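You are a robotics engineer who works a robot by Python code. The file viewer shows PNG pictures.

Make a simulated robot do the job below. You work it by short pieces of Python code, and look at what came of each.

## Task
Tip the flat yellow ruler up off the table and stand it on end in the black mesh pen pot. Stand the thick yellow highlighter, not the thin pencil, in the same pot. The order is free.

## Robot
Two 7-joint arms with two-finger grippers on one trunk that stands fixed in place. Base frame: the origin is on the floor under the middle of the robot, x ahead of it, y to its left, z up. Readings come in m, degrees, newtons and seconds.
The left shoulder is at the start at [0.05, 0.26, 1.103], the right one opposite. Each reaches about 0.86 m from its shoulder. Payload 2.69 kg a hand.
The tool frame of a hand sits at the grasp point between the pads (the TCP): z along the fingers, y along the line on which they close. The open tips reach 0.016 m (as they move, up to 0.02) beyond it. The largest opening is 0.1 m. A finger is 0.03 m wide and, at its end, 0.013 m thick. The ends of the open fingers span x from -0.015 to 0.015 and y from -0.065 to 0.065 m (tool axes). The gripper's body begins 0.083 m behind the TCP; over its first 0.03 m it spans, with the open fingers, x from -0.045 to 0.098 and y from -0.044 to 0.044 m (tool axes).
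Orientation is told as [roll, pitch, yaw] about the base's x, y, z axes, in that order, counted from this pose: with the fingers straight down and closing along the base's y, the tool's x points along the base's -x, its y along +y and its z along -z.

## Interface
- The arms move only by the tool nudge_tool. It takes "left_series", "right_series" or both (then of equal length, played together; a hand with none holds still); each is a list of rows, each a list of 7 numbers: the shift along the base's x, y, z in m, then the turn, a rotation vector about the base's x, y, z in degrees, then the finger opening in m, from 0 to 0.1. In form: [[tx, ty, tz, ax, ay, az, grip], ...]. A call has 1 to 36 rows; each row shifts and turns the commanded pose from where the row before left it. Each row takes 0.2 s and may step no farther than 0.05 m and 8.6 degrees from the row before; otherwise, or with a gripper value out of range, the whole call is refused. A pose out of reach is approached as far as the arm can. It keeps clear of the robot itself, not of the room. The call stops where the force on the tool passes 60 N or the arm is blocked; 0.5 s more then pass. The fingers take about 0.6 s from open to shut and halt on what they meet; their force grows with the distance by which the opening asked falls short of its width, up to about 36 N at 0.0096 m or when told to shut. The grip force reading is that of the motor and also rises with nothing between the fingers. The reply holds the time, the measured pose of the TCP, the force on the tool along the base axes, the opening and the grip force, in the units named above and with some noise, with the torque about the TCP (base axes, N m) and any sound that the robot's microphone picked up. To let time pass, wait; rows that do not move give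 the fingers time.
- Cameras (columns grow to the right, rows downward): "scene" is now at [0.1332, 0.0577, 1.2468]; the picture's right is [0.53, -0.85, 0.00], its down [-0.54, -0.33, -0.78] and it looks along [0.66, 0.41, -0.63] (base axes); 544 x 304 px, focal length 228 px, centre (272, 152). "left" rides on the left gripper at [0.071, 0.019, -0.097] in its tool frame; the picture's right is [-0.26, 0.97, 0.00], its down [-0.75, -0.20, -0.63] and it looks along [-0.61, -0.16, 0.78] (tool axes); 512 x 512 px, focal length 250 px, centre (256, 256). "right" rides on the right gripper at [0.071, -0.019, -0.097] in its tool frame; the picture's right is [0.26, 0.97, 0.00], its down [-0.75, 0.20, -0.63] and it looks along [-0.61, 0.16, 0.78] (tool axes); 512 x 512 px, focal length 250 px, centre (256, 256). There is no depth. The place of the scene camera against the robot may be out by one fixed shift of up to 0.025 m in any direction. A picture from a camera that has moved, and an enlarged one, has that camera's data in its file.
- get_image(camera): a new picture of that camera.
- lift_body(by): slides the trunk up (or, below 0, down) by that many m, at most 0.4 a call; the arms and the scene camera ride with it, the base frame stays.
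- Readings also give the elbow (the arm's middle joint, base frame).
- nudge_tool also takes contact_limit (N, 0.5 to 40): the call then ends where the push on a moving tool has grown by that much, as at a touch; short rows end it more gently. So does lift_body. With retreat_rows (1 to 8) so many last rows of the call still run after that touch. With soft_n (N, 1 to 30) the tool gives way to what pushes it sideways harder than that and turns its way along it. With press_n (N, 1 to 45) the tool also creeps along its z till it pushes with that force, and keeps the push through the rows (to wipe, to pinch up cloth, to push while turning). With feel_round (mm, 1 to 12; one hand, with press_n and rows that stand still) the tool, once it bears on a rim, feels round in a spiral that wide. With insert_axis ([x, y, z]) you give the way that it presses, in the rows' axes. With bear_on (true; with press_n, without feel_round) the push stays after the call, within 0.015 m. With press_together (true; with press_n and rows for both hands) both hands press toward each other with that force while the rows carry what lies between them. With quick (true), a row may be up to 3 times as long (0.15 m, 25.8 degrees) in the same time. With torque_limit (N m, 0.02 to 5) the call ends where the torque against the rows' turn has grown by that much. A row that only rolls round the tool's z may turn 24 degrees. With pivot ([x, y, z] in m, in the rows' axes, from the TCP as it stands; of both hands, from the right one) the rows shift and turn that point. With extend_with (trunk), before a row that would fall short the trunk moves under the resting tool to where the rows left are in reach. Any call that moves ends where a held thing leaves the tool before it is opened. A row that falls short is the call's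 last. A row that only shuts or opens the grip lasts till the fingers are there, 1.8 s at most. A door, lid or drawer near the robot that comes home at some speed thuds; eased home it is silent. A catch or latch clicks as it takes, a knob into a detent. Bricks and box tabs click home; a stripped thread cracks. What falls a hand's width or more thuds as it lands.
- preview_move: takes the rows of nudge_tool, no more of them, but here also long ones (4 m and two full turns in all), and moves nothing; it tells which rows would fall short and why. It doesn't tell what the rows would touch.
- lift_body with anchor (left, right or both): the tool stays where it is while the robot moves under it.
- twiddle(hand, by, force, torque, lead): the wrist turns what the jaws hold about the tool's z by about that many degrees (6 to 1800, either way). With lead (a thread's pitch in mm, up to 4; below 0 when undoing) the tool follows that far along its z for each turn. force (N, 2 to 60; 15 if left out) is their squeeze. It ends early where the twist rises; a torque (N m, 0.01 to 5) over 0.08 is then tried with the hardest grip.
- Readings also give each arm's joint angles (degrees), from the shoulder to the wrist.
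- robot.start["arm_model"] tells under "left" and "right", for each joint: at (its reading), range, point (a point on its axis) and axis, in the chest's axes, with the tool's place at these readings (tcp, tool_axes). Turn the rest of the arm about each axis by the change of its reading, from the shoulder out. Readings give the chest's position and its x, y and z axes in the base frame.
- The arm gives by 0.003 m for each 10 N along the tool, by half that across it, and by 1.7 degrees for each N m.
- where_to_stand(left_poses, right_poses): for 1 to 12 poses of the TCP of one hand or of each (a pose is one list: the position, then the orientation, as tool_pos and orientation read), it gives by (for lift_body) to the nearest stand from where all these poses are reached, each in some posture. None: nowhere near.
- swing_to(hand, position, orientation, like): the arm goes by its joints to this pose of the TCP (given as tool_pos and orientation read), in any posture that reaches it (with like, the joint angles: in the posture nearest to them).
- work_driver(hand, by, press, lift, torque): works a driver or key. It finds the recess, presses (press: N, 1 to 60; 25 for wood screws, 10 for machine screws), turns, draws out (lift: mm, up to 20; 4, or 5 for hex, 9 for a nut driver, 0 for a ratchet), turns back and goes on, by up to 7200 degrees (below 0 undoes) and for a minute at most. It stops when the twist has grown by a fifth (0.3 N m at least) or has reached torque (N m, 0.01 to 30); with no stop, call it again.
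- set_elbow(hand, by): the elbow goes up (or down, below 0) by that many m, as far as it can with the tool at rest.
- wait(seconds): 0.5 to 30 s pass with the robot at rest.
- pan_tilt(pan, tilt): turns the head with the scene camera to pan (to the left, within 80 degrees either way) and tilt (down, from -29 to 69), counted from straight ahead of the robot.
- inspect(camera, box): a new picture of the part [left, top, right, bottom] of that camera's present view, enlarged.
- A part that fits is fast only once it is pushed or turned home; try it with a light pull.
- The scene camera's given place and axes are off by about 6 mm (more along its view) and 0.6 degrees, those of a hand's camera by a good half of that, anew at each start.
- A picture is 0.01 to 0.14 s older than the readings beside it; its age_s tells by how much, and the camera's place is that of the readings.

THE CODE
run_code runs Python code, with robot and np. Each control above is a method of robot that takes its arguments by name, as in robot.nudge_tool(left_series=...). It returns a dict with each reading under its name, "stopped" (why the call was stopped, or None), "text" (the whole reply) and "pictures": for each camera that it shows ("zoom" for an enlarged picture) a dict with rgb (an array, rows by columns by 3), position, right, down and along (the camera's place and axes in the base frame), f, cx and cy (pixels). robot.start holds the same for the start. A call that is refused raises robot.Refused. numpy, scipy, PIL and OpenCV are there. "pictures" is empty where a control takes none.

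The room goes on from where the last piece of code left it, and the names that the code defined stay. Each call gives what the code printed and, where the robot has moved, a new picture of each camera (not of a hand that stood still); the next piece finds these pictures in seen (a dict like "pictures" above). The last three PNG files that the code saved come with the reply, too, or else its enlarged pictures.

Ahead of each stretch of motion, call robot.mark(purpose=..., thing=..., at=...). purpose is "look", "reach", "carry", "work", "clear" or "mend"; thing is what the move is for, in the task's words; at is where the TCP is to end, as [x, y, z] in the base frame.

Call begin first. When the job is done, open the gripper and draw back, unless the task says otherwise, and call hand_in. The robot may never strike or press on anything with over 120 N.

Request:
begin()

```text
The code runs in /workdir/runs/start0.
time_s: 0.0
left_tool_pos: [0.3723, 0.4838, 1.1333]
left_orientation: [-0.1, -0.2, 0.0]
left_wrist_force: [-0.5, -0.3, 0.5]
left_wrist_torque: [0.0, 0.01, 0.02]
left_width: 0.1
left_grasp_force: 0.1
left_joint angles: [1.5, 119.8, 14.6, 97.7, 122.2, -100.0, 14.2]
left_elbow: [0.064, 0.5415, 1.2676]
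right_tool_pos: [0.3707, 0.064, 1.1503]
right_orientation: [0.0, -0.1, 0.0]
right_wrist_force: [-0.2, -0.1, 0.2]
right_wrist_torque: [0.02, 0.01, -0.02]
right_width: 0.1001
right_grasp_force: 0.0
right_joint angles: [118.8, 0.4, -78.5, 80.9, -62.5, 104.5, -92.9]
right_elbow: [0.3363, -0.2433, 1.2661]
trunk travel left (down, up): [-0.161, 0.162]
chest position: [0.0016, 0.0003, 1.1022]
chest axes: [[1.0, -0.0002, 0.0], [0.0002, 1.0, 0.0], [0.0, 0.0, 1.0]]
head pan, tilt: [31.8, 39.1]
at 0 s; pictures: scene, right, left
```

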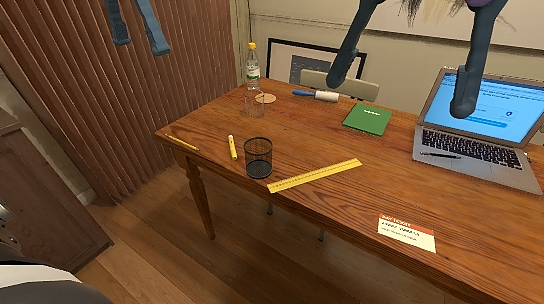

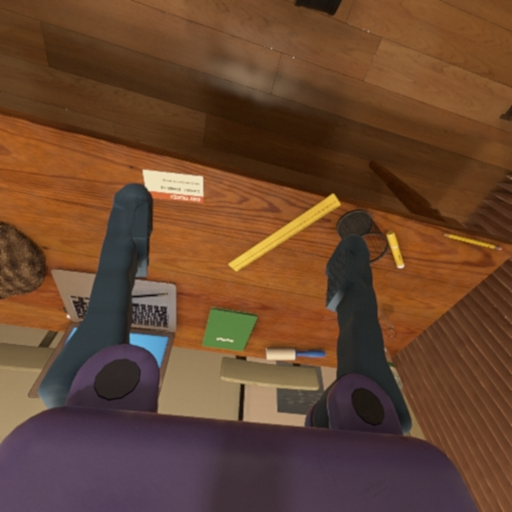

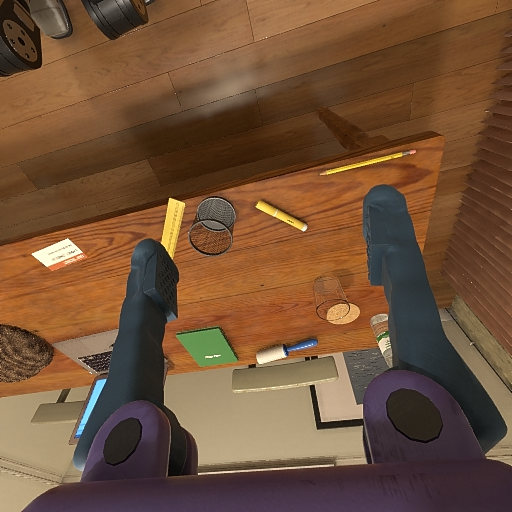

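```python
from PIL import Image
import pickle
P0 = robot.start["pictures"]
for k,p in P0.items():
    print(k, {kk:(np.round(v,4) if kk!='rgb' else v.shape) for kk,v in p.items()})
print(robot.start["arm_model"])
z1=robot.inspect(camera="scene", box=[215,115,375,205])['pictures']['zoom']
z2=robot.inspect(camera="right", box=[215,140,425,350])['pictures']['zoom']
z3=robot.inspect(camera="left", box=[145,140,325,320])['pictures']['zoom']
for p in (z1,z2,z3):
    print({kk:(np.round(v,4) if kk!='rgb' else v.shape) for kk,v in p.items()})
```

```text
scene {'position': array([0.1332, 0.0577, 1.2468]), 'right': array([ 0.5266, -0.8501,  0.    ]), 'down': array([-0.5362, -0.3322, -0.776 ]), 'along': array([ 0.6597,  0.4087, -0.6307]), 'f': np.float64(228.5), 'cx': np.float64(272.0), 'cy': np.float64(152.0), 'age_s': np.float64(0.048), 'rgb': (304, 544, 3)}
right {'position': array([0.3014, 0.0435, 1.246 ]), 'right': array([-0.2576,  0.9663,  0.0016]), 'down': array([0.7514, 0.1993, 0.6291]), 'along': array([ 0.6075,  0.1633, -0.7774]), 'f': np.float64(249.6), 'cx': np.float64(256.0), 'cy': np.float64(256.0), 'age_s': np.float64(0.041), 'rgb': (512, 512, 3)}
left {'position': array([0.3025, 0.5038, 1.231 ]), 'right': array([0.2558, 0.9667, 0.0019]), 'down': array([ 0.7508, -0.1999,  0.6295]), 'along': array([ 0.6089, -0.1596, -0.777 ]), 'f': np.float64(249.6), 'cx': np.float64(256.0), 'cy': np.float64(256.0), 'age_s': np.float64(0.043), 'rgb': (512, 512, 3)}
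{'left': {'at': [1.49, 119.84, 14.55, 97.66, 122.22, -100.0, 14.17], 'range': [[-66.0, 170.0], [-23.0, 147.0], [-147.0, 147.0], [2.0, 144.0], [-164.0, 164.0], [-115.0, 115.0], [-172.0, 172.0]], 'point': [[0.05, 0.1914, 0.0], [0.05, 0.26, 0.0], [0.0487, 0.3459, 0.0492], [0.065, 0.5437, 0.169], [0.1651, 0.5361, 0.1974], [0.3729, 0.484, 0.2354], [0.3729, 0.484, 0.1804]], 'axis': [[0.0, -1.0, 0.0], [0.9997, 0.0, 0.0261], [0.013, -0.8674, -0.4974], [0.273, 0.4816, -0.8328], [-0.9551, 0.2396, -0.1746], [-0.2432, -0.97, -0.0005], [-0.0011, -0.0002, 1.0]], 'slides': [False, False, False, False, False, False, False], 'tcp': [0.3731, 0.484, 0.0304], 'tool_axes': [[-1.0, -0.0016, -0.0011], [-0.0016, 1.0, 0.0002], [0.0011, 0.0002, -1.0]]}, 'right': {'at': [118.78, 0.39, -78.55, 80.89, -62.5, 104.47, -92.92], 'range': [[-66.0, 170.0], [-23.0, 147.0], [-147.0, 147.0], [2.0, 144.0], [-164.0, 164.0], [-115.0, 115.0], [-172.0, 172.0]], 'point': [[0.05, -0.1914, 0.0], [0.05, -0.26, 0.0], [0.1368, -0.2607, 0.0477], [0.3374, -0.2426, 0.1624], [0.3602, -0.1469, 0.1971], [0.3711, 0.0635, 0.2517], [0.3711, 0.0635, 0.1967]], 'axis': [[0.0, -1.0, 0.0], [0.4814, 0.0, -0.8765], [0.8765, -0.0067, 0.4814], [-0.473, -0.1985, 0.8584], [0.0501, 0.9667, 0.2511], [-0.9987, 0.0518, -0.0003], [0.0004, 0.0013, -1.0]], 'slides': [False, False, False, False, False, False, False], 'tcp': [0.3711, 0.0637, 0.0467], 'tool_axes': [[-1.0, 0.0009, -0.0004], [0.0009, 1.0, 0.0013], [0.0004, 0.0013, -1.0]]}}
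{'position': array([0.1332, 0.0577, 1.2468]), 'right': array([ 0.5266, -0.8501,  0.    ]), 'down': array([-0.5362, -0.3322, -0.776 ]), 'along': array([ 0.6597,  0.4087, -0.6307]), 'f': np.float64(771.7), 'cx': np.float64(194.3), 'cy': np.float64(125.0), 'age_s': np.float64(0.048), 'rgb': (304, 544, 3)}
{'position': array([0.3014, 0.0435, 1.246 ]), 'right': array([-0.2576,  0.9663,  0.0016]), 'down': array([0.7514, 0.1993, 0.6291]), 'along': array([ 0.6075,  0.1633, -0.7774]), 'f': np.float64(608.5), 'cx': np.float64(100.0), 'cy': np.float64(282.8), 'age_s': np.float64(0.041), 'rgb': (512, 512, 3)}
{'position': array([0.3025, 0.5038, 1.231 ]), 'right': array([0.2558, 0.9667, 0.0019]), 'down': array([ 0.7508, -0.1999,  0.6295]), 'along': array([ 0.6089, -0.1596, -0.777 ]), 'f': np.float64(709.9), 'cx': np.float64(315.7), 'cy': np.float64(330.0), 'age_s': np.float64(0.043), 'rgb': (512, 512, 3)}
at 0 s; pictures: 002_zoom.png, 003_zoom.png, 004_zoom.png
```

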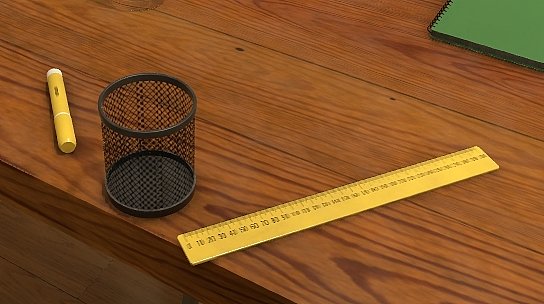

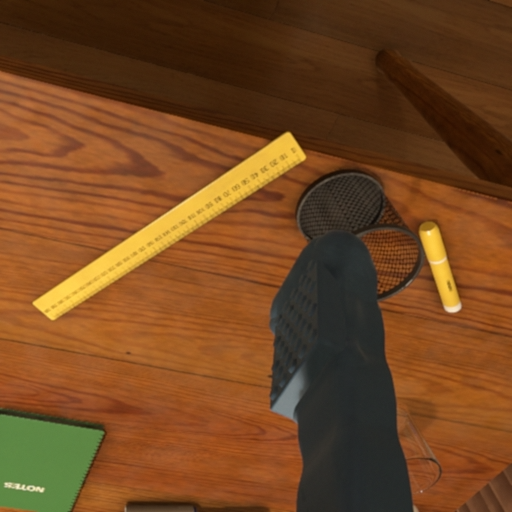

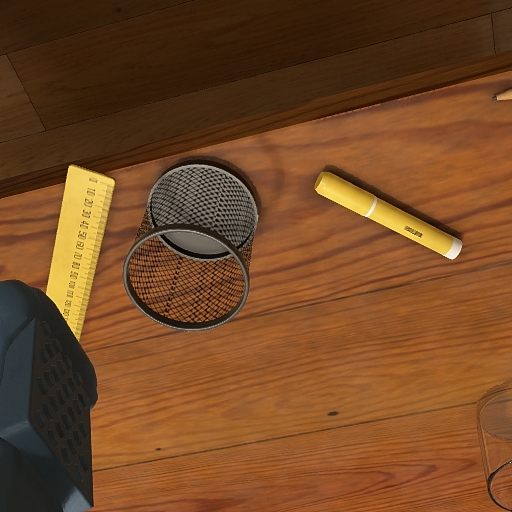

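```python
def ray(p,u,v):
    d=p['along']+p['right']*(u-p['cx'])/p['f']+p['down']*(v-p['cy'])/p['f']
    return np.array(p['position']), d/np.linalg.norm(d)
def onz(p,u,v,z):
    o,d=ray(p,u,v); return o+d*(z-o[2])/d[2]
def tri(*obs):
    A=np.zeros((3,3));b=np.zeros(3);rs=[ray(*o) for o in obs]
    for o,d in rs:
        M=np.eye(3)-np.outer(d,d);A+=M;b+=M@o
    x=np.linalg.solve(A,b)
    return np.round(x,4),[round(float(np.linalg.norm(np.cross(x-o,d))),4) for o,d in rs]
def proj(p,X):
    d=np.array(X)-p['position'];z=d@p['along']
    return np.array([p['cx']+p['f']*(d@p['right'])/z,p['cy']+p['f']*(d@p['down'])/z])
def zoom(c,box):
    return robot.inspect(camera=c, box=[int(b) for b in box])['pictures']['zoom']
def save(p,name,s=2):
    im=Image.fromarray(np.asarray(p['rgb']).astype(np.uint8)); im=im.resize((im.width*s,im.height*s),Image.LANCZOS); im.save(name)
a1=zoom("scene",[235,155,325,205])
a2=zoom("right",[300,170,385,255])
a3=zoom("left",[155,180,240,265])
save(a1,'a1.png');save(a2,'a2.png');save(a3,'a3.png')
```

```text
at 0 s; pictures: a1.png, a2.png, a3.png
```

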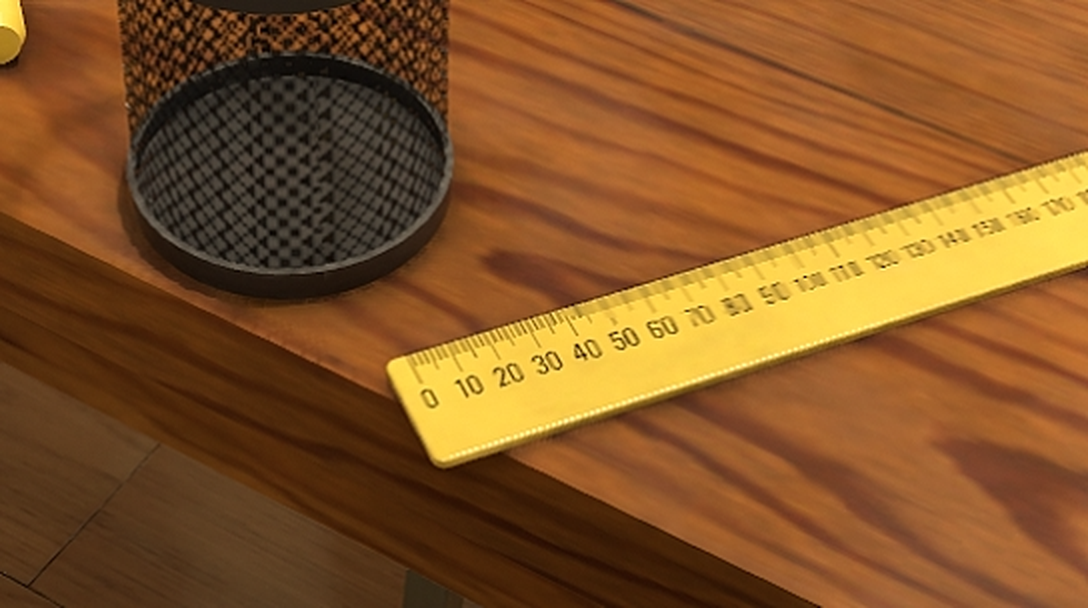

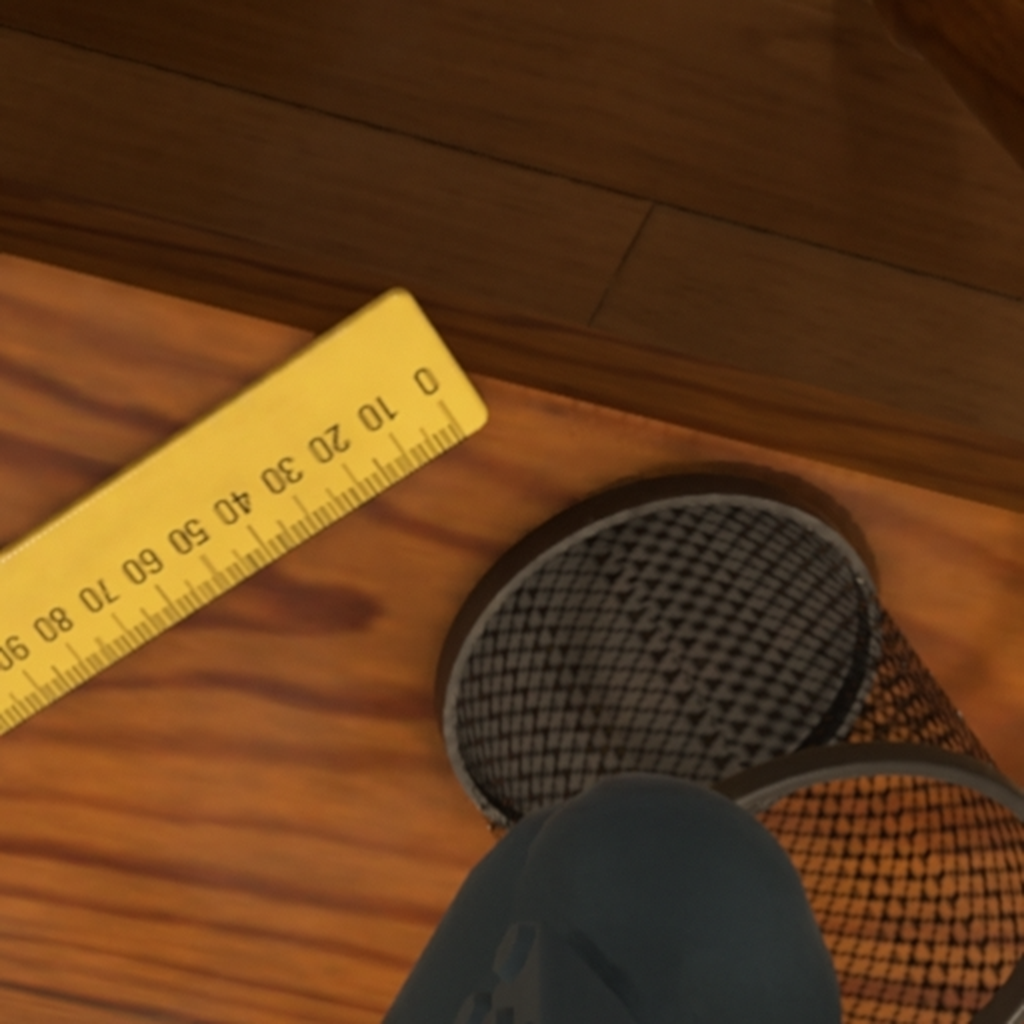

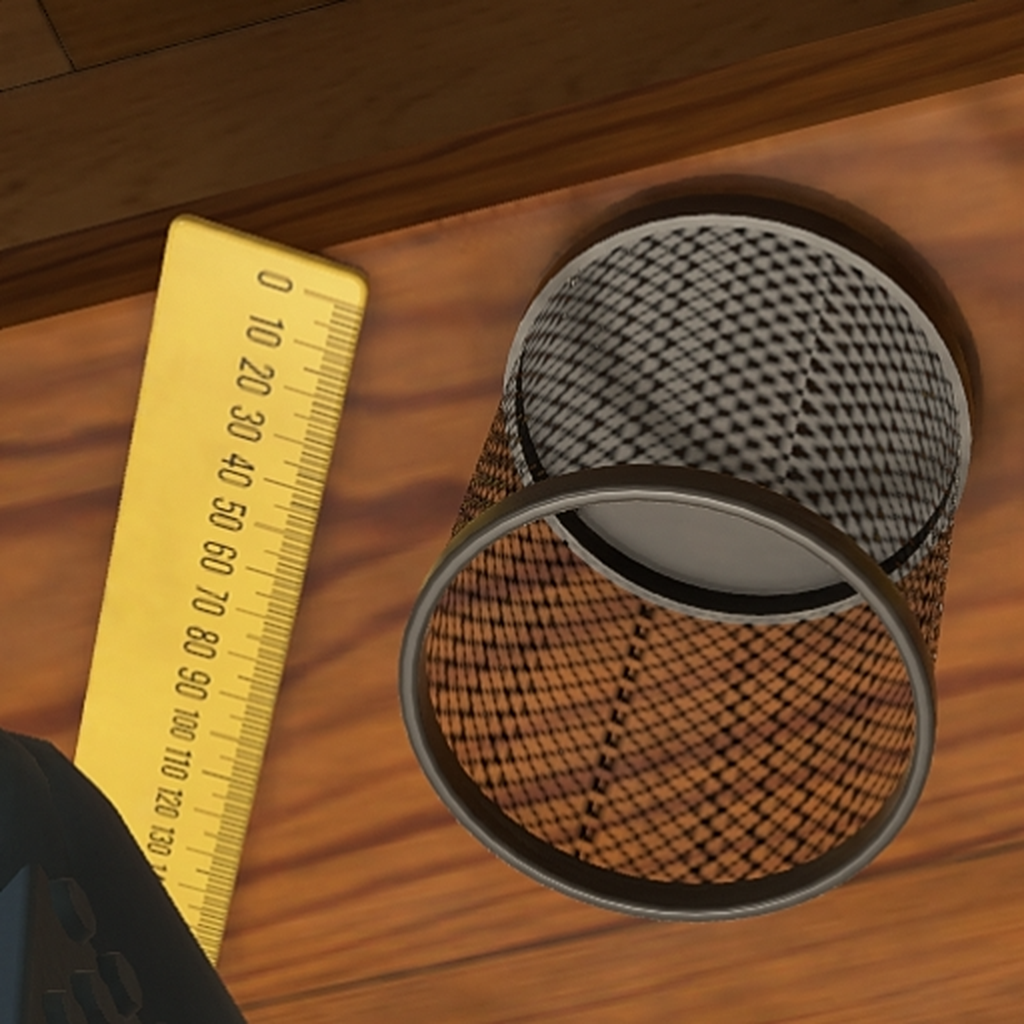

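```python
h=lambda p,u,v:(p,u/2,v/2)
print('zero',tri(h(a2,427,381),h(a3,275,282)),tri(h(a1,430,398),h(a2,427,381),h(a3,275,282)))
print('50',tri(h(a2,190,538),h(a3,229,514)),tri(h(a1,625,338),h(a2,190,538),h(a3,229,514)))
print('80',tri(h(a2,55,628),h(a3,201,641)),tri(h(a1,738,305),h(a2,55,628),h(a3,201,641)))
print('cornerA',tri(h(a2,403,284),h(a3,174,211)))
print('cornerB',tri(h(a2,492,420),h(a3,371,272)))
print('hl cap',tri((z2,428,226),(z3,321,181)), 'hl end',tri((z2,453,308),(z3,457,250)))
print('knot',tri((z2,128,353),(z3,158,449)))
b1=zoom("scene",[300,140,390,190])
b2=zoom("right",[215,205,300,290])
b3=zoom("left",[240,175,325,260])
save(b1,'a1.png');save(b2,'a2.png');save(b3,'a3.png')
```

```text
zero (array([0.5007, 0.2787, 0.7433]), [0.0003, 0.0003]) (array([0.498 , 0.283 , 0.7572]), [0.0101, 0.01, 0.0028])
50 (array([0.5418, 0.2495, 0.7444]), [0.0005, 0.0005]) (array([0.5384, 0.254 , 0.7575]), [0.0096, 0.0094, 0.0028])
80 (array([0.5661, 0.2318, 0.7454]), [0.0003, 0.0003]) (array([0.5625, 0.2364, 0.7578]), [0.0092, 0.0089, 0.0028])
cornerA (array([0.4847, 0.2667, 0.7414]), [0.0001, 0.0001])
cornerB (array([0.5051, 0.2949, 0.7409]), [0.0004, 0.0004])
hl cap (array([0.5433, 0.4447, 0.7435]), [0.002, 0.002]) hl end (array([0.6317, 0.5356, 0.7427]), [0.0018, 0.0018])
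knot (array([0.7913, 0.2087, 0.7433]), [0.0023, 0.0023])
at 0 s; pictures: a1.png, a2.png, a3.png
```

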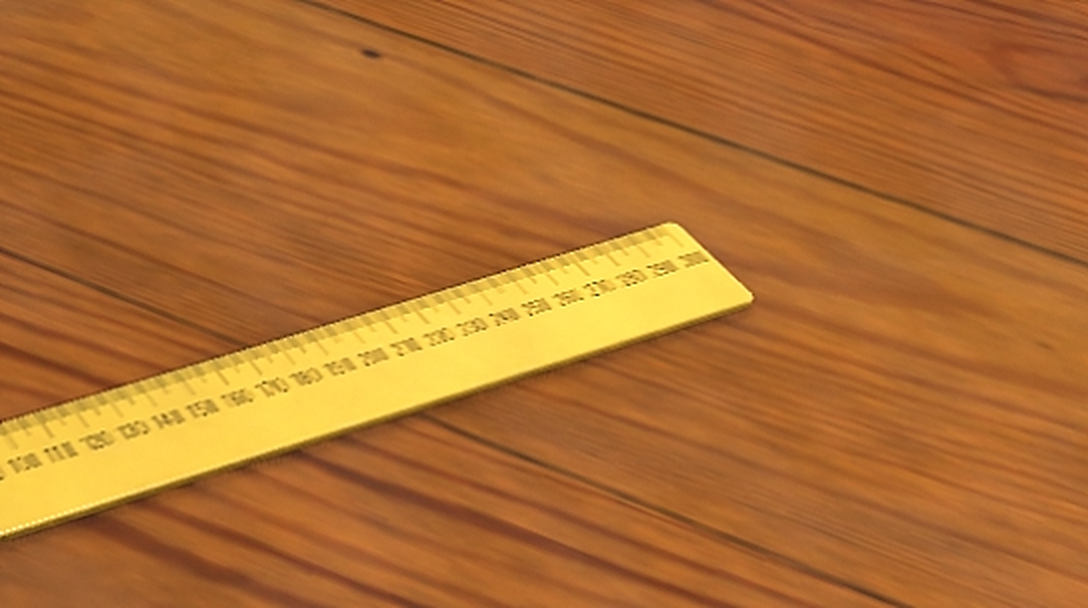

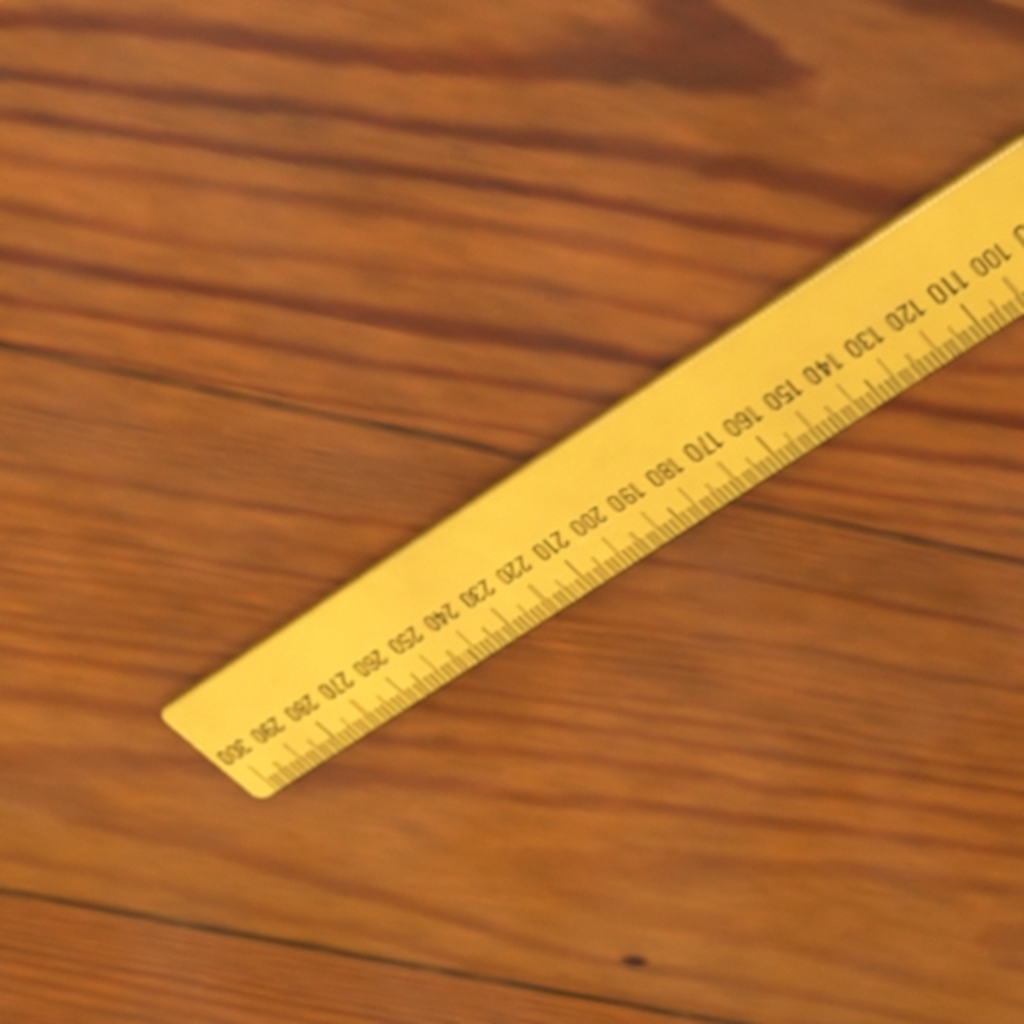

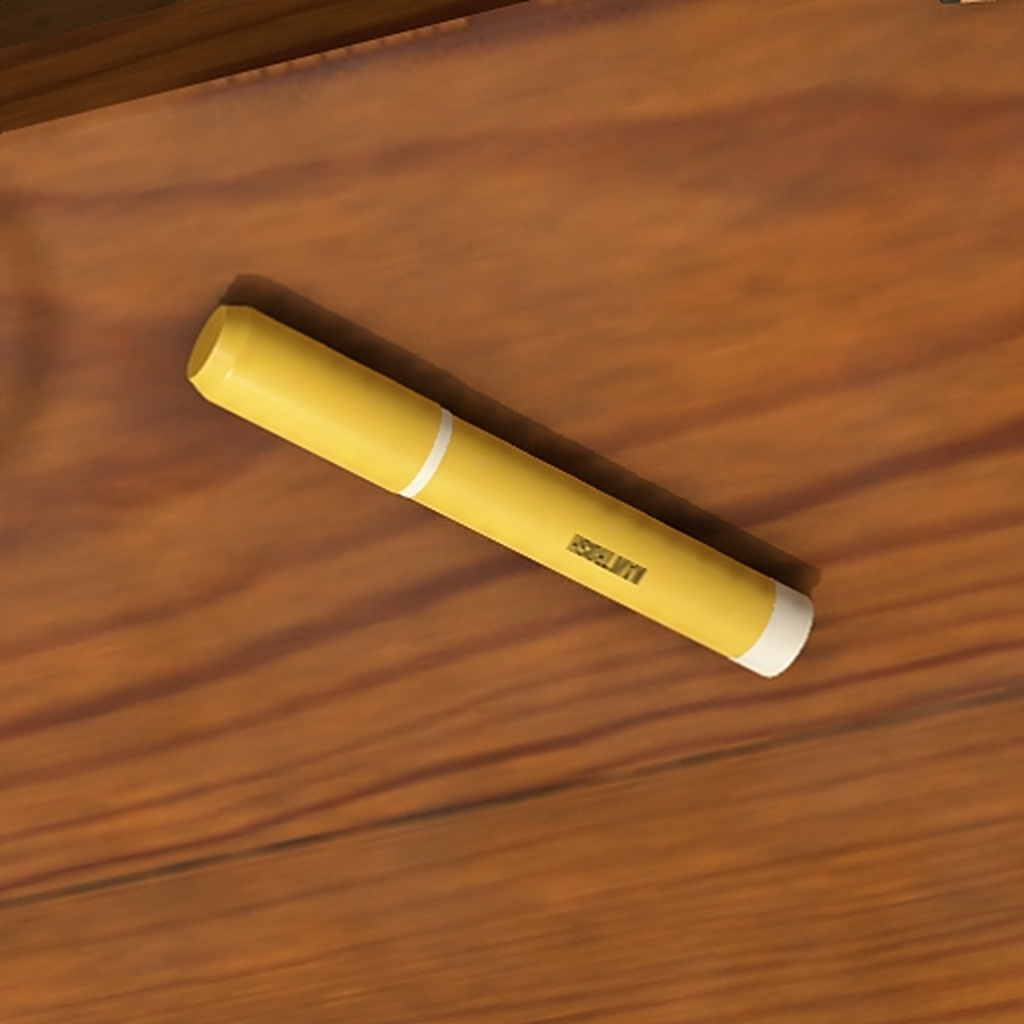

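```python
from scipy.optimize import least_squares
from scipy.spatial.transform import Rotation as Rot
for z in (0.738,0.743,0.748):
    q0=onz(*h(a2,427,381),z);q3=onz(*h(b2,234,753),z)
    print(z,q0,q3,np.linalg.norm(q3-q0))
z=0.743
C=[onz(*h(a2,403,284),z),onz(*h(a2,492,420),z),onz(*h(b2,261,803),z),onz(*h(b2,157,714),z)]
print(np.round(C,4),[np.linalg.norm(C[i]-C[i-1]) for i in range(4)])
# table edge
print('edge',onz(*h(a2,0,254),.74),onz(*h(a2,1020,510),.74),onz(*h(a3,0,328),.74),onz(*h(a3,1020,75),.74))
# scene offset
obs=[(h(a1,430,398),[0.5007,0.2787,0.7433]),(h(a1,738,305),[0.5661,0.2318,0.7445]),(h(b1,694,260),onz(*h(b2,234,753),z)),(h(b1,371,53),[0.7913,0.2087,0.742]),((z1,67,147),[0.5433,0.4447,0.7455]),((z1,54,73),[0.6317,0.5356,0.7447])]
def res(s):
    r=[]
    for (p,u,v),X in obs:
        o,d=ray(p,u,v); r+=list(np.cross(np.array(X)-o-s,d))
    return r
s=least_squares(res,[0,0,0]);print('scene shift',s.x,np.abs(s.fun).max()); SS=s.x
def sh(p):
    q=dict(p);q['position']=p['position']+SS;return q
rimL=[(640,493),(520,515),(440,580),(408,680),(440,780),(540,870),(700,913),(830,880),(905,800),(927,710),(890,610),(780,522)]
rimS=[(147,76),(100,104),(147,133),(195,103),(115,84),(181,84),(113,125),(182,123)]
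rimR=[(885,766),(790,783),(990,785)]
def res(x):
    r=[]
    for u,v in rimL: r.append(np.linalg.norm(onz(*h(a3,u,v),x[2])[:2]-x[:2])-x[3])
    for u,v in rimS: r.append(np.linalg.norm(onz(sh(z1),u,v,x[2])[:2]-x[:2])-x[3])
    for u,v in rimR: r.append(np.linalg.norm(onz(*h(a2,u,v),x[2])[:2]-x[:2])-x[3])
    for u,v in [(422,255),(405,285),(380,297)]: r.append(np.linalg.norm(onz(z2,u,v,x[2])[:2]-x[:2])-x[3])
    return r
s=least_squares(res,[.54,.36,.84,.04]);print('rim',s.x,np.round(s.fun,4))
botL=[(715,220),(590,255),(512,390),(560,525),(760,620),(930,545),(964,440),(900,300)]
botR=[(720,498),(560,550),(450,700),(480,800),(875,620),(820,530)]
def res(x):
    r=[]
    for u,v in botL: r.append(np.linalg.norm(onz(*h(a3,u,v),x[2])[:2]-x[:2])-x[3])
    for u,v in botR: r.append(np.linalg.norm(onz(*h(a2,u,v),x[2])[:2]-x[:2])-x[3])
    return r
s=least_squares(res,[.54,.36,.75,.04]);print('bot',s.x,np.round(s.fun,4))
for z in (0.745,0.75):
    A=onz(*h(b3,206,342),z);B=onz(*h(b3,793,637),z);print(A,B,np.linalg.norm(A-B),np.degrees(np.arctan2(*(B-A)[[1,0]])))
o,d1=ray(*h(b3,450,411));o,d2=ray(*h(b3,405,496));print('dia',np.linalg.norm(d1-d2)*np.linalg.norm(onz(*h(b3,428,453),.748)-o))
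print('glass',onz(P0['left'],327,287,.74),'bottle',onz(P0['left'],382,322,.74),'pencil',onz(P0['left'],322,174,.743),onz(P0['left'],415,152,.743))
print('laptop',onz(P0['right'],176,285,.75),onz(P0['right'],176,330,.75),'book',onz(P0['right'],257,316,.75),onz(P0['right'],211,308,.75),'card',onz(P0['right'],203,177,.74),onz(P0['right'],203,203,.74))
save(P0['scene'],'a1.png',3)
```

```text
0.738 [0.50250638 0.28109367 0.738     ] [0.75230942 0.10384972 0.738     ] 0.30629556843113187
0.743 [0.50052699 0.27875515 0.743     ] [0.74787133 0.10325573 0.743     ] 0.3032808482694082
0.748 [0.49854759 0.27641663 0.748     ] [0.74343325 0.10266173 0.748     ] 0.30026612810768444
[[0.4843 0.266  0.743 ]
 [0.5046 0.2939 0.743 ]
 [0.7611 0.1123 0.743 ]
 [0.7409 0.0844 0.743 ]] [np.float64(0.31442159365121153), np.float64(0.034555119861871805), np.float64(0.314303408009758), np.float64(0.034398657714789525)]
edge [0.49861396 0.19507324 0.74      ] [0.49728748 0.40109403 0.74      ] [0.49798583 0.22485058 0.74      ] [0.49941246 0.41777673 0.74      ]
scene shift [-0.00290991 -0.01272337 -0.01578904] 0.001777486575664955
rim [0.54749615 0.34879818 0.8361573  0.04033198] [-0.0011 -0.0005 -0.0002  0.0005  0.001   0.0014  0.0024  0.0022  0.0011
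  0.0012  0.0008 -0.0002 -0.0007  0.0003 -0.0013 -0.0012  0.0006 -0.0017
 -0.0006 -0.0016  0.001   0.0002  0.0018  0.0007 -0.0015 -0.0046]
bot [0.54680886 0.34984117 0.74913858 0.04099366] [-0.0002 -0.0001 -0.0003 -0.      0.001   0.001   0.0001 -0.0007  0.0013
  0.0003 -0.0002 -0.0016 -0.0008  0.0002]
[0.54384714 0.44331453 0.745     ] [0.63241937 0.53585708 0.745     ] 0.12809824903122374 46.25581150304321
[0.54136415 0.44393681 0.75      ] [0.62902514 0.53552727 0.75      ] 0.12678036581073795 46.25581150304327
dia 0.017123894001532247
glass [0.84738707 0.56747496 0.74      ] bottle [1.05686426 0.72573708 0.74      ] pencil [0.51584449 0.58404447 0.743     ] [0.51828261 0.75741703 0.743     ]
laptop [ 0.84845241 -0.04323817  0.75      ] [ 1.06698254 -0.02973765  0.75      ] book [0.92487219 0.21386924 0.75      ] [0.9230887 0.0669782 0.75     ] card [ 0.52122218 -0.01087005  0.74      ] [ 0.58048797 -0.00325273  0.74      ]
at 0 s; pictures: a1.png
```

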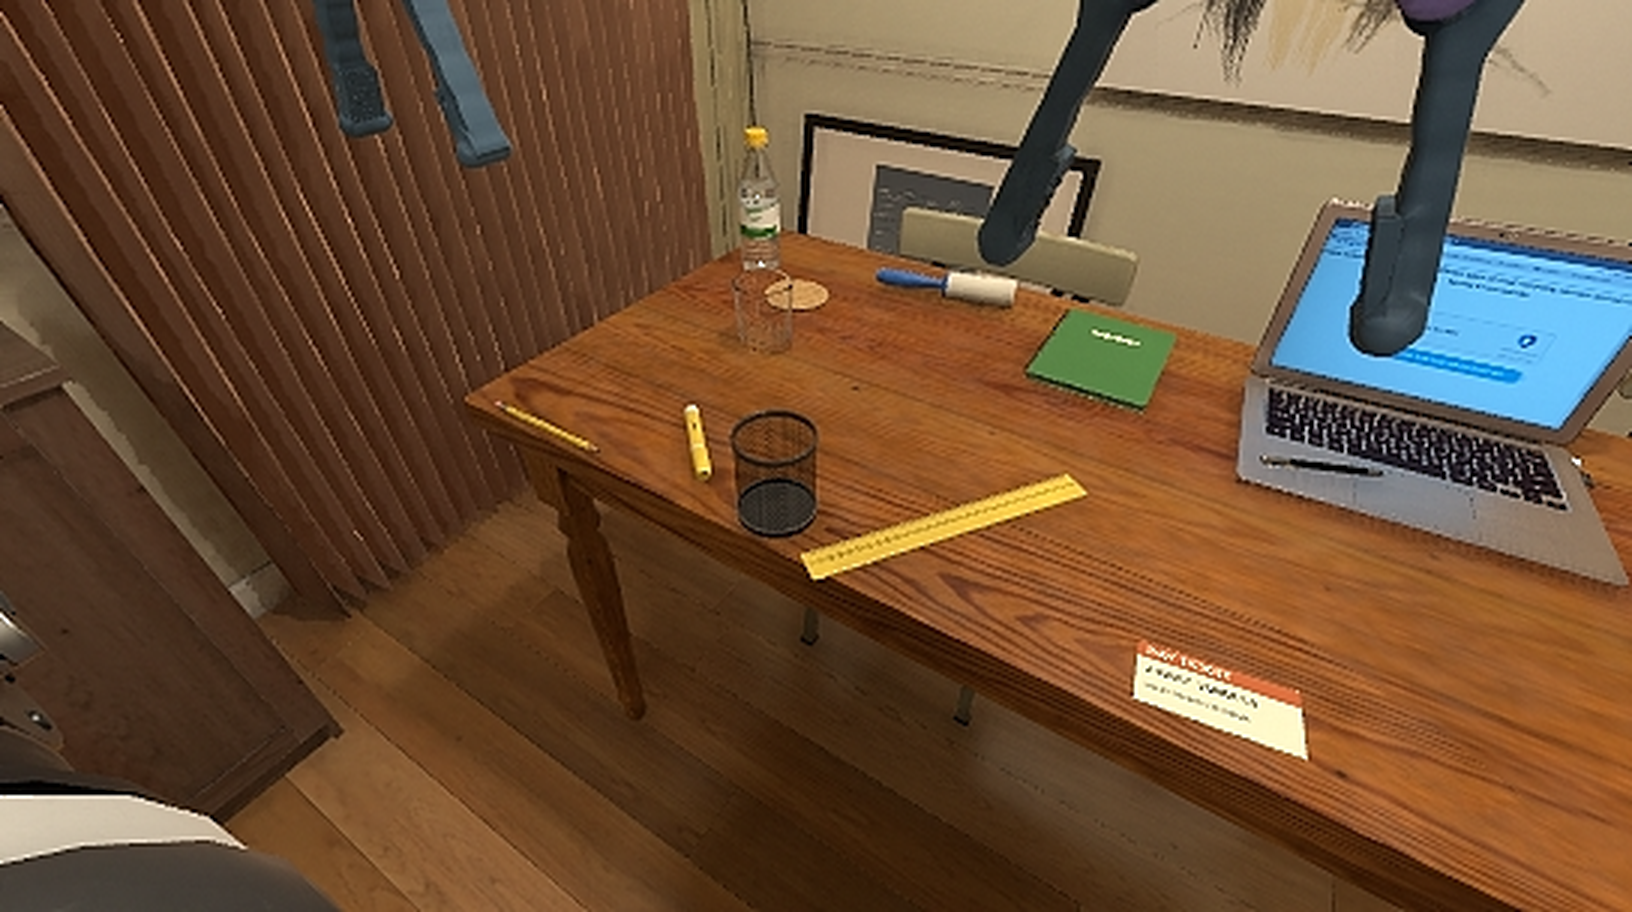

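```python
c1=zoom("scene",[95,10,185,60]);c2=zoom("scene",[315,0,495,125]);c3=zoom("left",[110,225,200,330])
save(c1,'a1.png');save(c2,'a2.png');save(c3,'a3.png')
```

```text
at 0 s; pictures: a1.png, a2.png, a3.png
```

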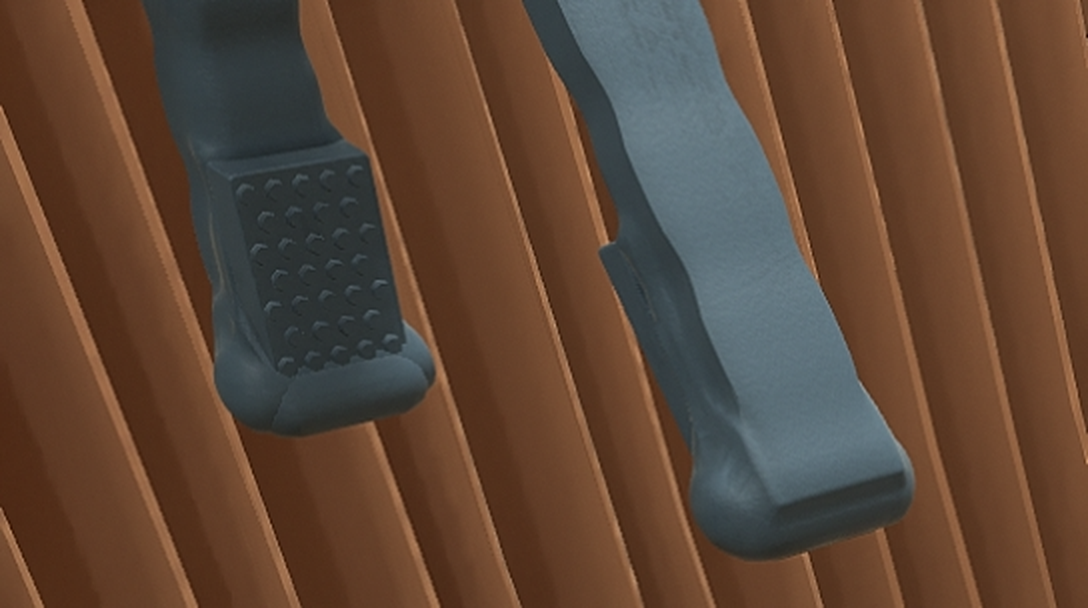

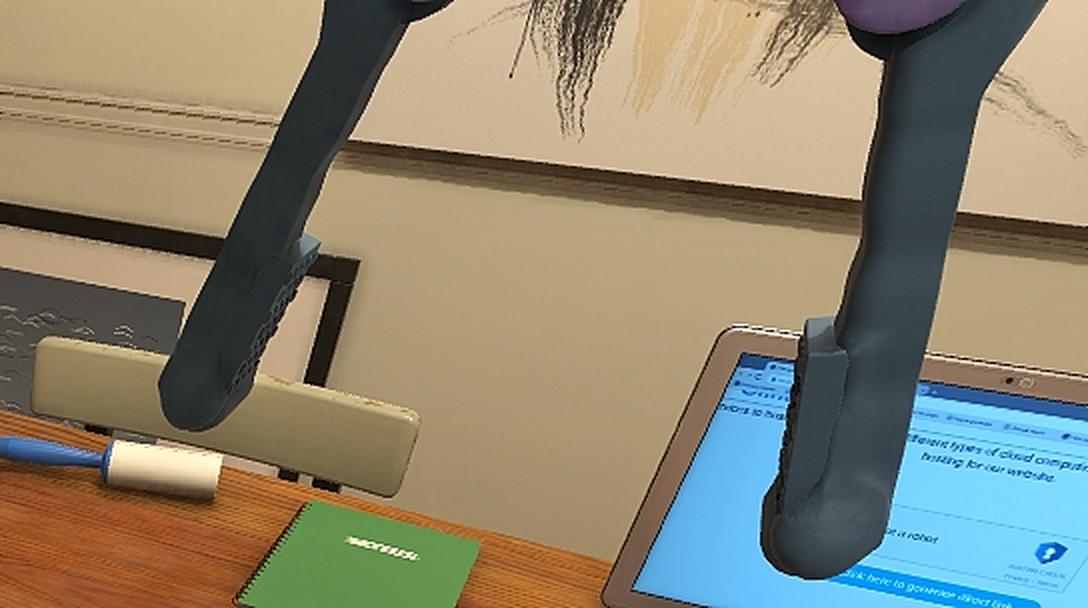

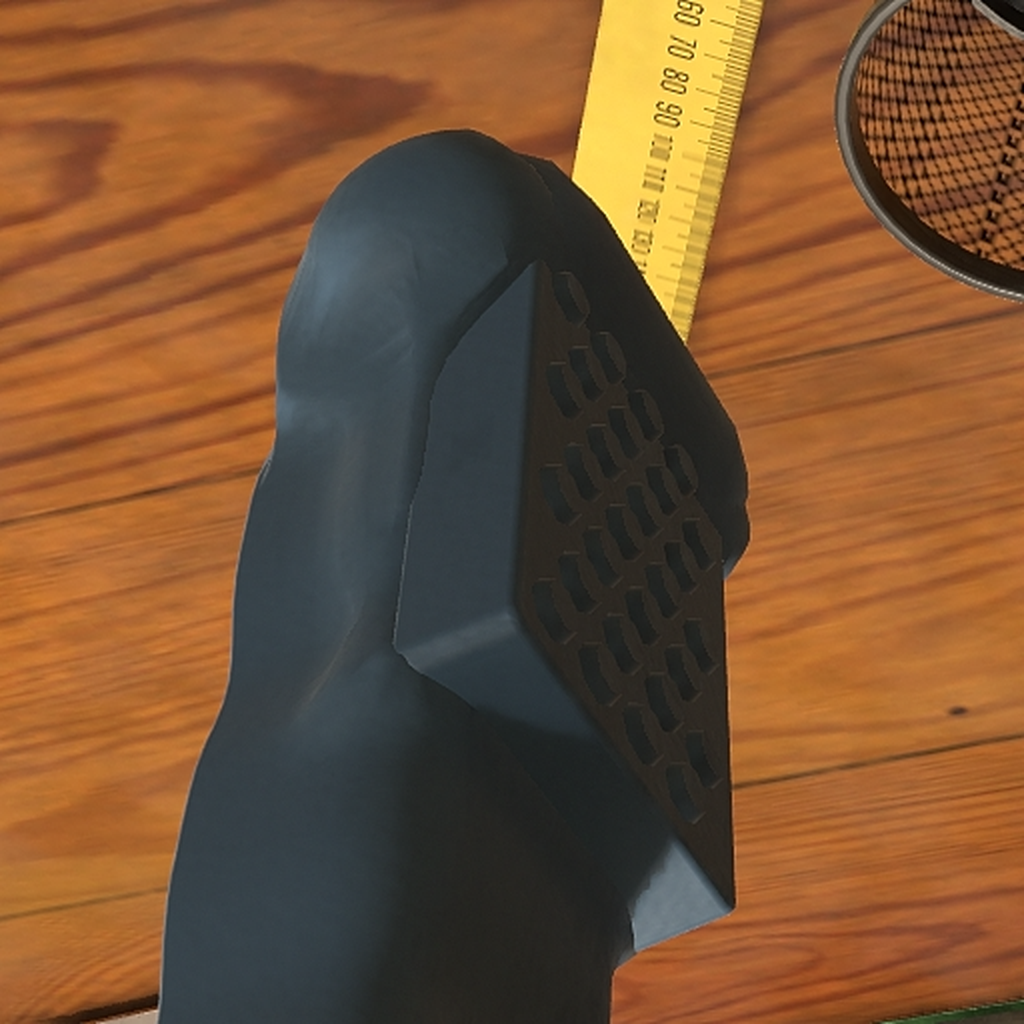

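```python
c4=zoom("scene",[262,174,307,199]);c5=zoom("left",[160,190,195,225]);c6=zoom("left",[335,175,445,295])
save(c4,'a1.png');save(c5,'a2.png');save(c6,'a3.png');print(c4['f'],c5['f'])
```

```text
2761.9 3651.0
at 0 s; pictures: a1.png, a2.png, a3.png
```

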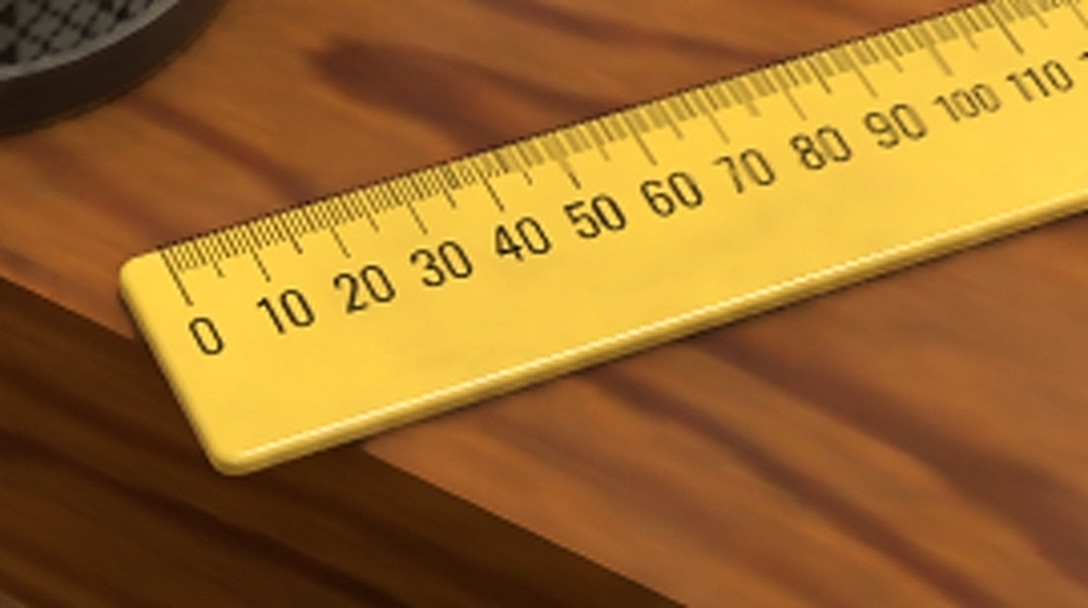

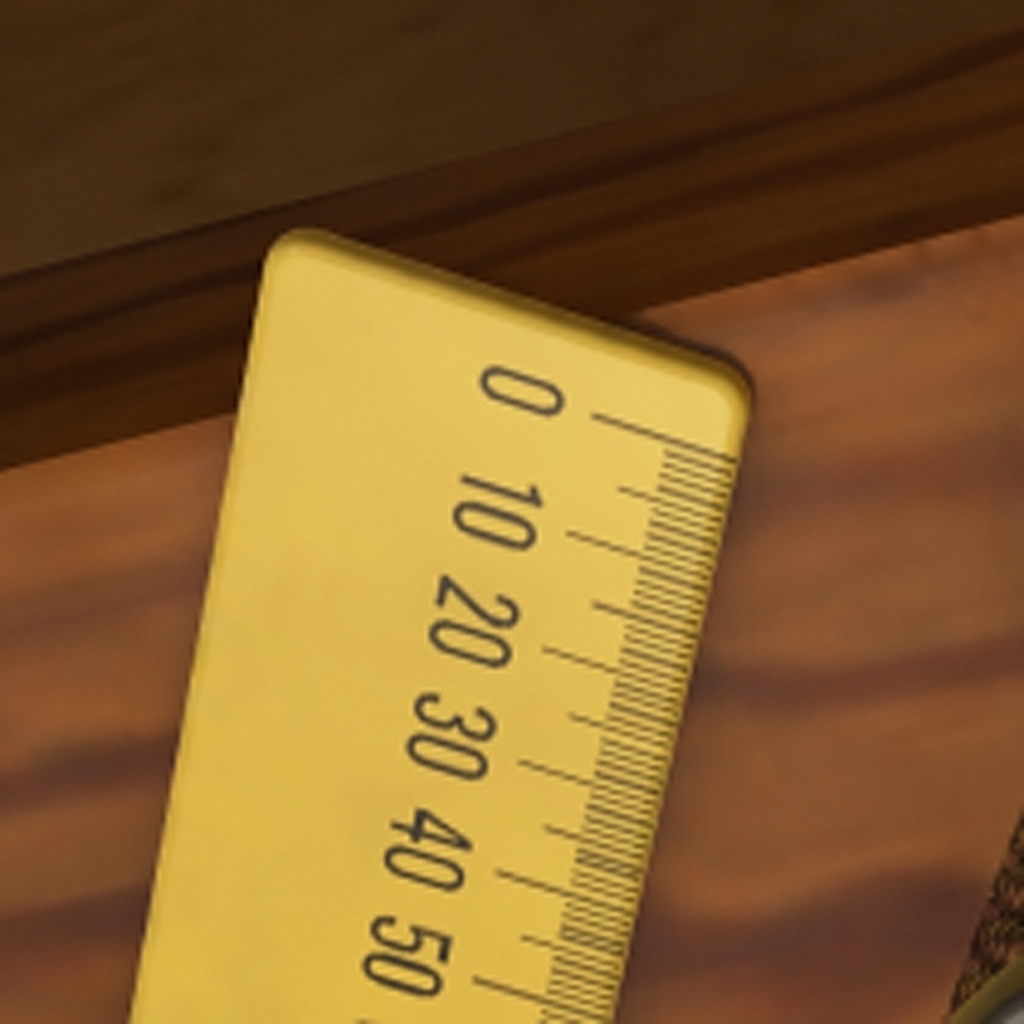

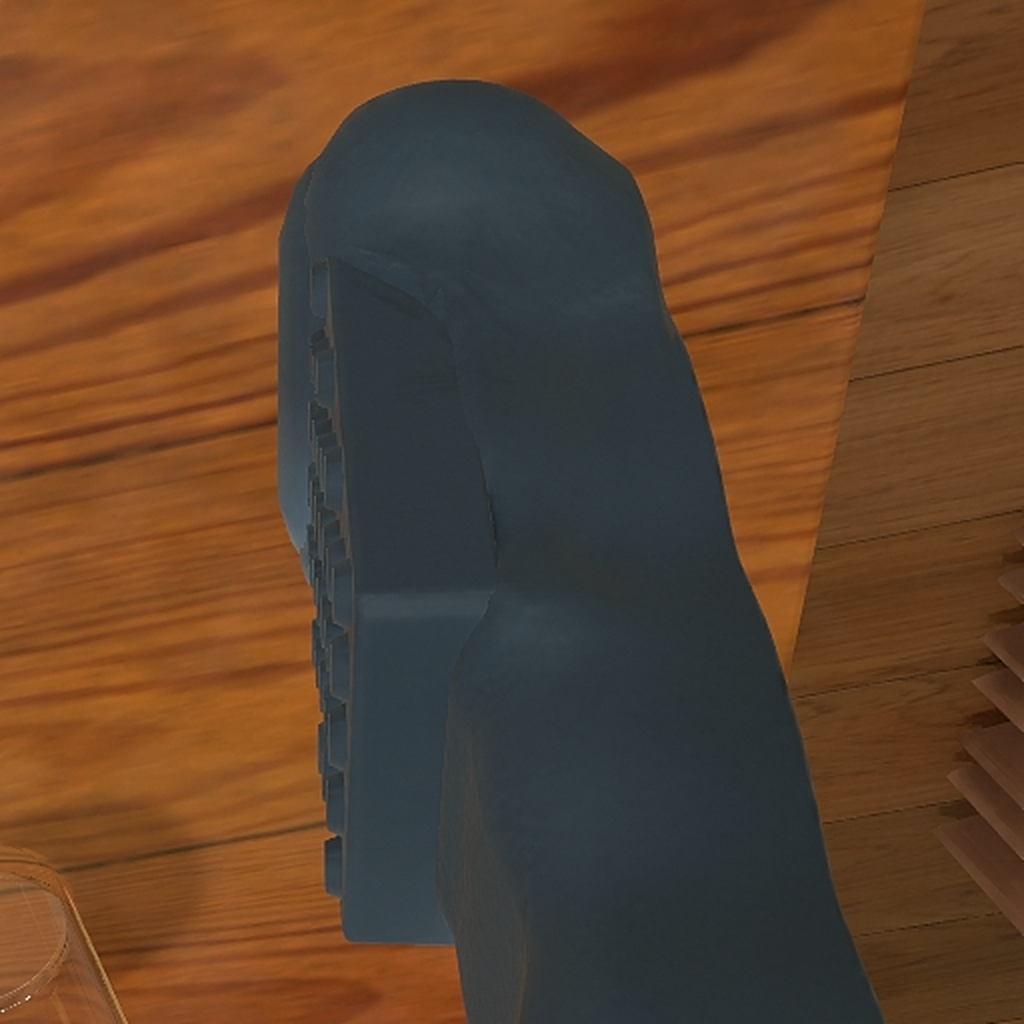

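```python
R0=np.diag([-1.,1,-1])
def Rof(o): return Rot.from_euler('xyz',o,degrees=True)
def toolR(o): return Rof(o).as_matrix()@R0
st=dict(robot.start)
def cur(): return np.array(st['left_tool_pos']),Rof(st['left_orientation'])
def rows_from(poses,grips,p=None,R=None):
    if p is None: p,R=cur()
    rows=[]
    for (q,Q),g in zip(poses,grips):
        rows.append([*map(float,np.array(q)-p),*map(float,(Q*R.inv()).as_rotvec(degrees=True)),float(g)]);p,R=np.array(q),Q
    return rows
def ease(n,a=0.25):
    t=(np.arange(n)+.5)/n;v=np.minimum(1,np.minimum(t,1-t)/a);return np.cumsum(v)/v.sum()
from scipy.interpolate import PchipInterpolator
def path(wps,n,g1,g0=None):
    # wps: list of (pos, euler); smooth path from the present pose
    p=np.array(st['left_tool_pos']);o=np.array(st['left_orientation'])
    W=np.array([[*p,*o]]+[[*a,*b] for a,b in wps],float)
    L=np.maximum(np.linalg.norm(np.diff(W[:,:3],axis=0),axis=1)/0.05,np.linalg.norm(np.diff(W[:,3:],axis=0),axis=1)/8.6)
    T=np.r_[0,np.cumsum(L)]/L.sum();f=PchipInterpolator(T,W);s=ease(n);X=f(np.clip(s,0,1))
    if g0 is None: g0=g1
    return rows_from([(x[:3],Rof(x[3:])) for x in X],g0+(g1-g0)*s)
def go(rows,**k):
    r=robot.nudge_tool(left_series=rows,**k);st.update(r)
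    print({a:r.get(a) for a in ('time_s','stopped','left_tool_pos','left_orientation','left_wrist_force','left_wrist_torque','left_width','left_grasp_force','left_joint angles','left_elbow','chest position')})
    for l in r['text'].splitlines():
        if 'sound' in l.lower() or 'heard' in l.lower(): print(l)
    return r
seq=[([0.633,0.182,0.80],[0,0,-35.3]),([0.633,0.182,0.758],[0,0,-35.3]),([0.60,0.21,0.92],[0,-45,-30]),([0.56,0.349,1.04],[0,-72,0]),([0.545,0.349,0.915],[0,-72,0]),([0.59,0.349,0.895],[0,-55,0]),([0.52,0.40,0.95],[0,-40,10]),([0.618,0.523,0.82],[0,0,46]),([0.618,0.523,0.76],[0,0,46]),([0.60,0.50,0.92],[0,-30,35]),([0.54,0.377,0.98],[0,-85,0]),([0.54,0.377,0.857],[0,-85,0])]
r=robot.preview_move(left_series=rows_from([(a,Rof(b)) for a,b in seq],[0.05]*len(seq)))
print(r['text'])
```

```text
left hand would fall short: row 1, 2, 3, 8, 9, 10, 12 (row 1: joint 1, 2 at its end (1 is at the shoulder); short by 0.137 m and 9.0 degrees; another posture of the arm reaches the last pose; with extend_with the robot looks for a place from which the rows are in reach)
at 0 s; pictures: scene
```

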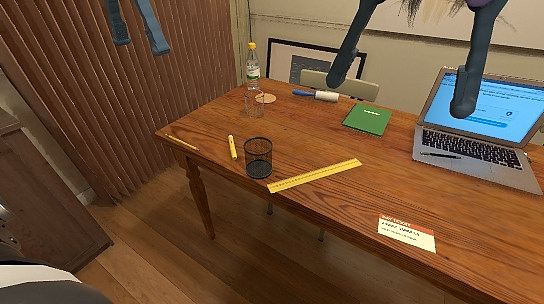

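```python
AM=robot.start['arm_model']['left'];rng=np.array(AM['range'])
CH=np.array([0.0016,0.0003,1.1022])
def fk(q,ch=CH):
    R=np.eye(3);t=np.zeros(3);pts=[]
    for i in range(7):
        a=np.array(AM['axis'][i]);a/=np.linalg.norm(a);p=np.array(AM['point'][i])
        pts.append(R@p+t+ch)
        Ri=Rot.from_rotvec(a*np.radians(q[i]-AM['at'][i])).as_matrix()
        t=R@(p-Ri@p)+t;R=R@Ri
    return R@np.array(AM['tcp'])+t+ch,R@np.array(AM['tool_axes']).T,pts
def ik(p,o,q0,ch=CH,w=1e-5):
    Rt=toolR(o)
    def res(q):
        x,R,_=fk(q,ch);return np.r_[x-p,0.2*Rot.from_matrix(R@Rt.T).as_rotvec(),w*(q-q0)]
    s=least_squares(res,np.clip(q0,rng[:,0]+1.1,rng[:,1]-1.1),bounds=(rng[:,0]+1,rng[:,1]-1),max_nfev=100)
    return s.x,np.linalg.norm(s.fun[:6])
_,_,pts=fk(AM['at']);print(np.linalg.norm(pts[3]-pts[1]),np.linalg.norm(pts[5]-pts[3]))
rs=np.random.RandomState(0)
for i in range(24):
    q0=rs.uniform(rng[:,0],rng[:,1]) if i else np.array(AM['at'])
    q,e=ik(np.array(seq[0][0]),seq[0][1],q0)
    if e<0.003: print(i,np.round(q),np.round(fk(q)[2][3],3))
print(robot.where_to_stand(left_poses=[list(a)+list(b) for a,b in seq])['text'])
```

```text
0.3305626869445491 0.3205861194749392
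2 [ 103.    8. -146.   55.  -42.   59.  171.] [0.375 0.294 1.159]
3 [ 54. -14.  10.  55. 163. 107. 144.] [0.322 0.186 0.927]
6 [  61.   11.  -42.   55. -138.  102.  171.] [0.343 0.31  0.955]
7 [  57.  -22.   29.   55.  -37. -103.  -44.] [0.32  0.146 0.947]
9 [  56.  -20.   24.   55.  -32. -105.  -42.] [0.32  0.154 0.941]
12 [  61.   11.  -43.   55.   42. -102.   -9.] [0.344 0.311 0.956]
13 [ 57. -22.  28.  55. 143. 103. 136.] [0.32  0.146 0.947]
16 [ 55. -19.  21.  55. 152. 105. 139.] [0.32  0.162 0.937]
18 [ 67.  16. -61.  55.  59. -95.  -3.] [0.352 0.336 0.988]
19 [  53.  -10.    2.   55.   -8. -108.  -31.] [0.324 0.206 0.923]
20 [  58.    8.  -35.   55.   35. -104.  -12.] [0.34  0.297 0.945]
by: None
at 0 s; pictures: scene
```

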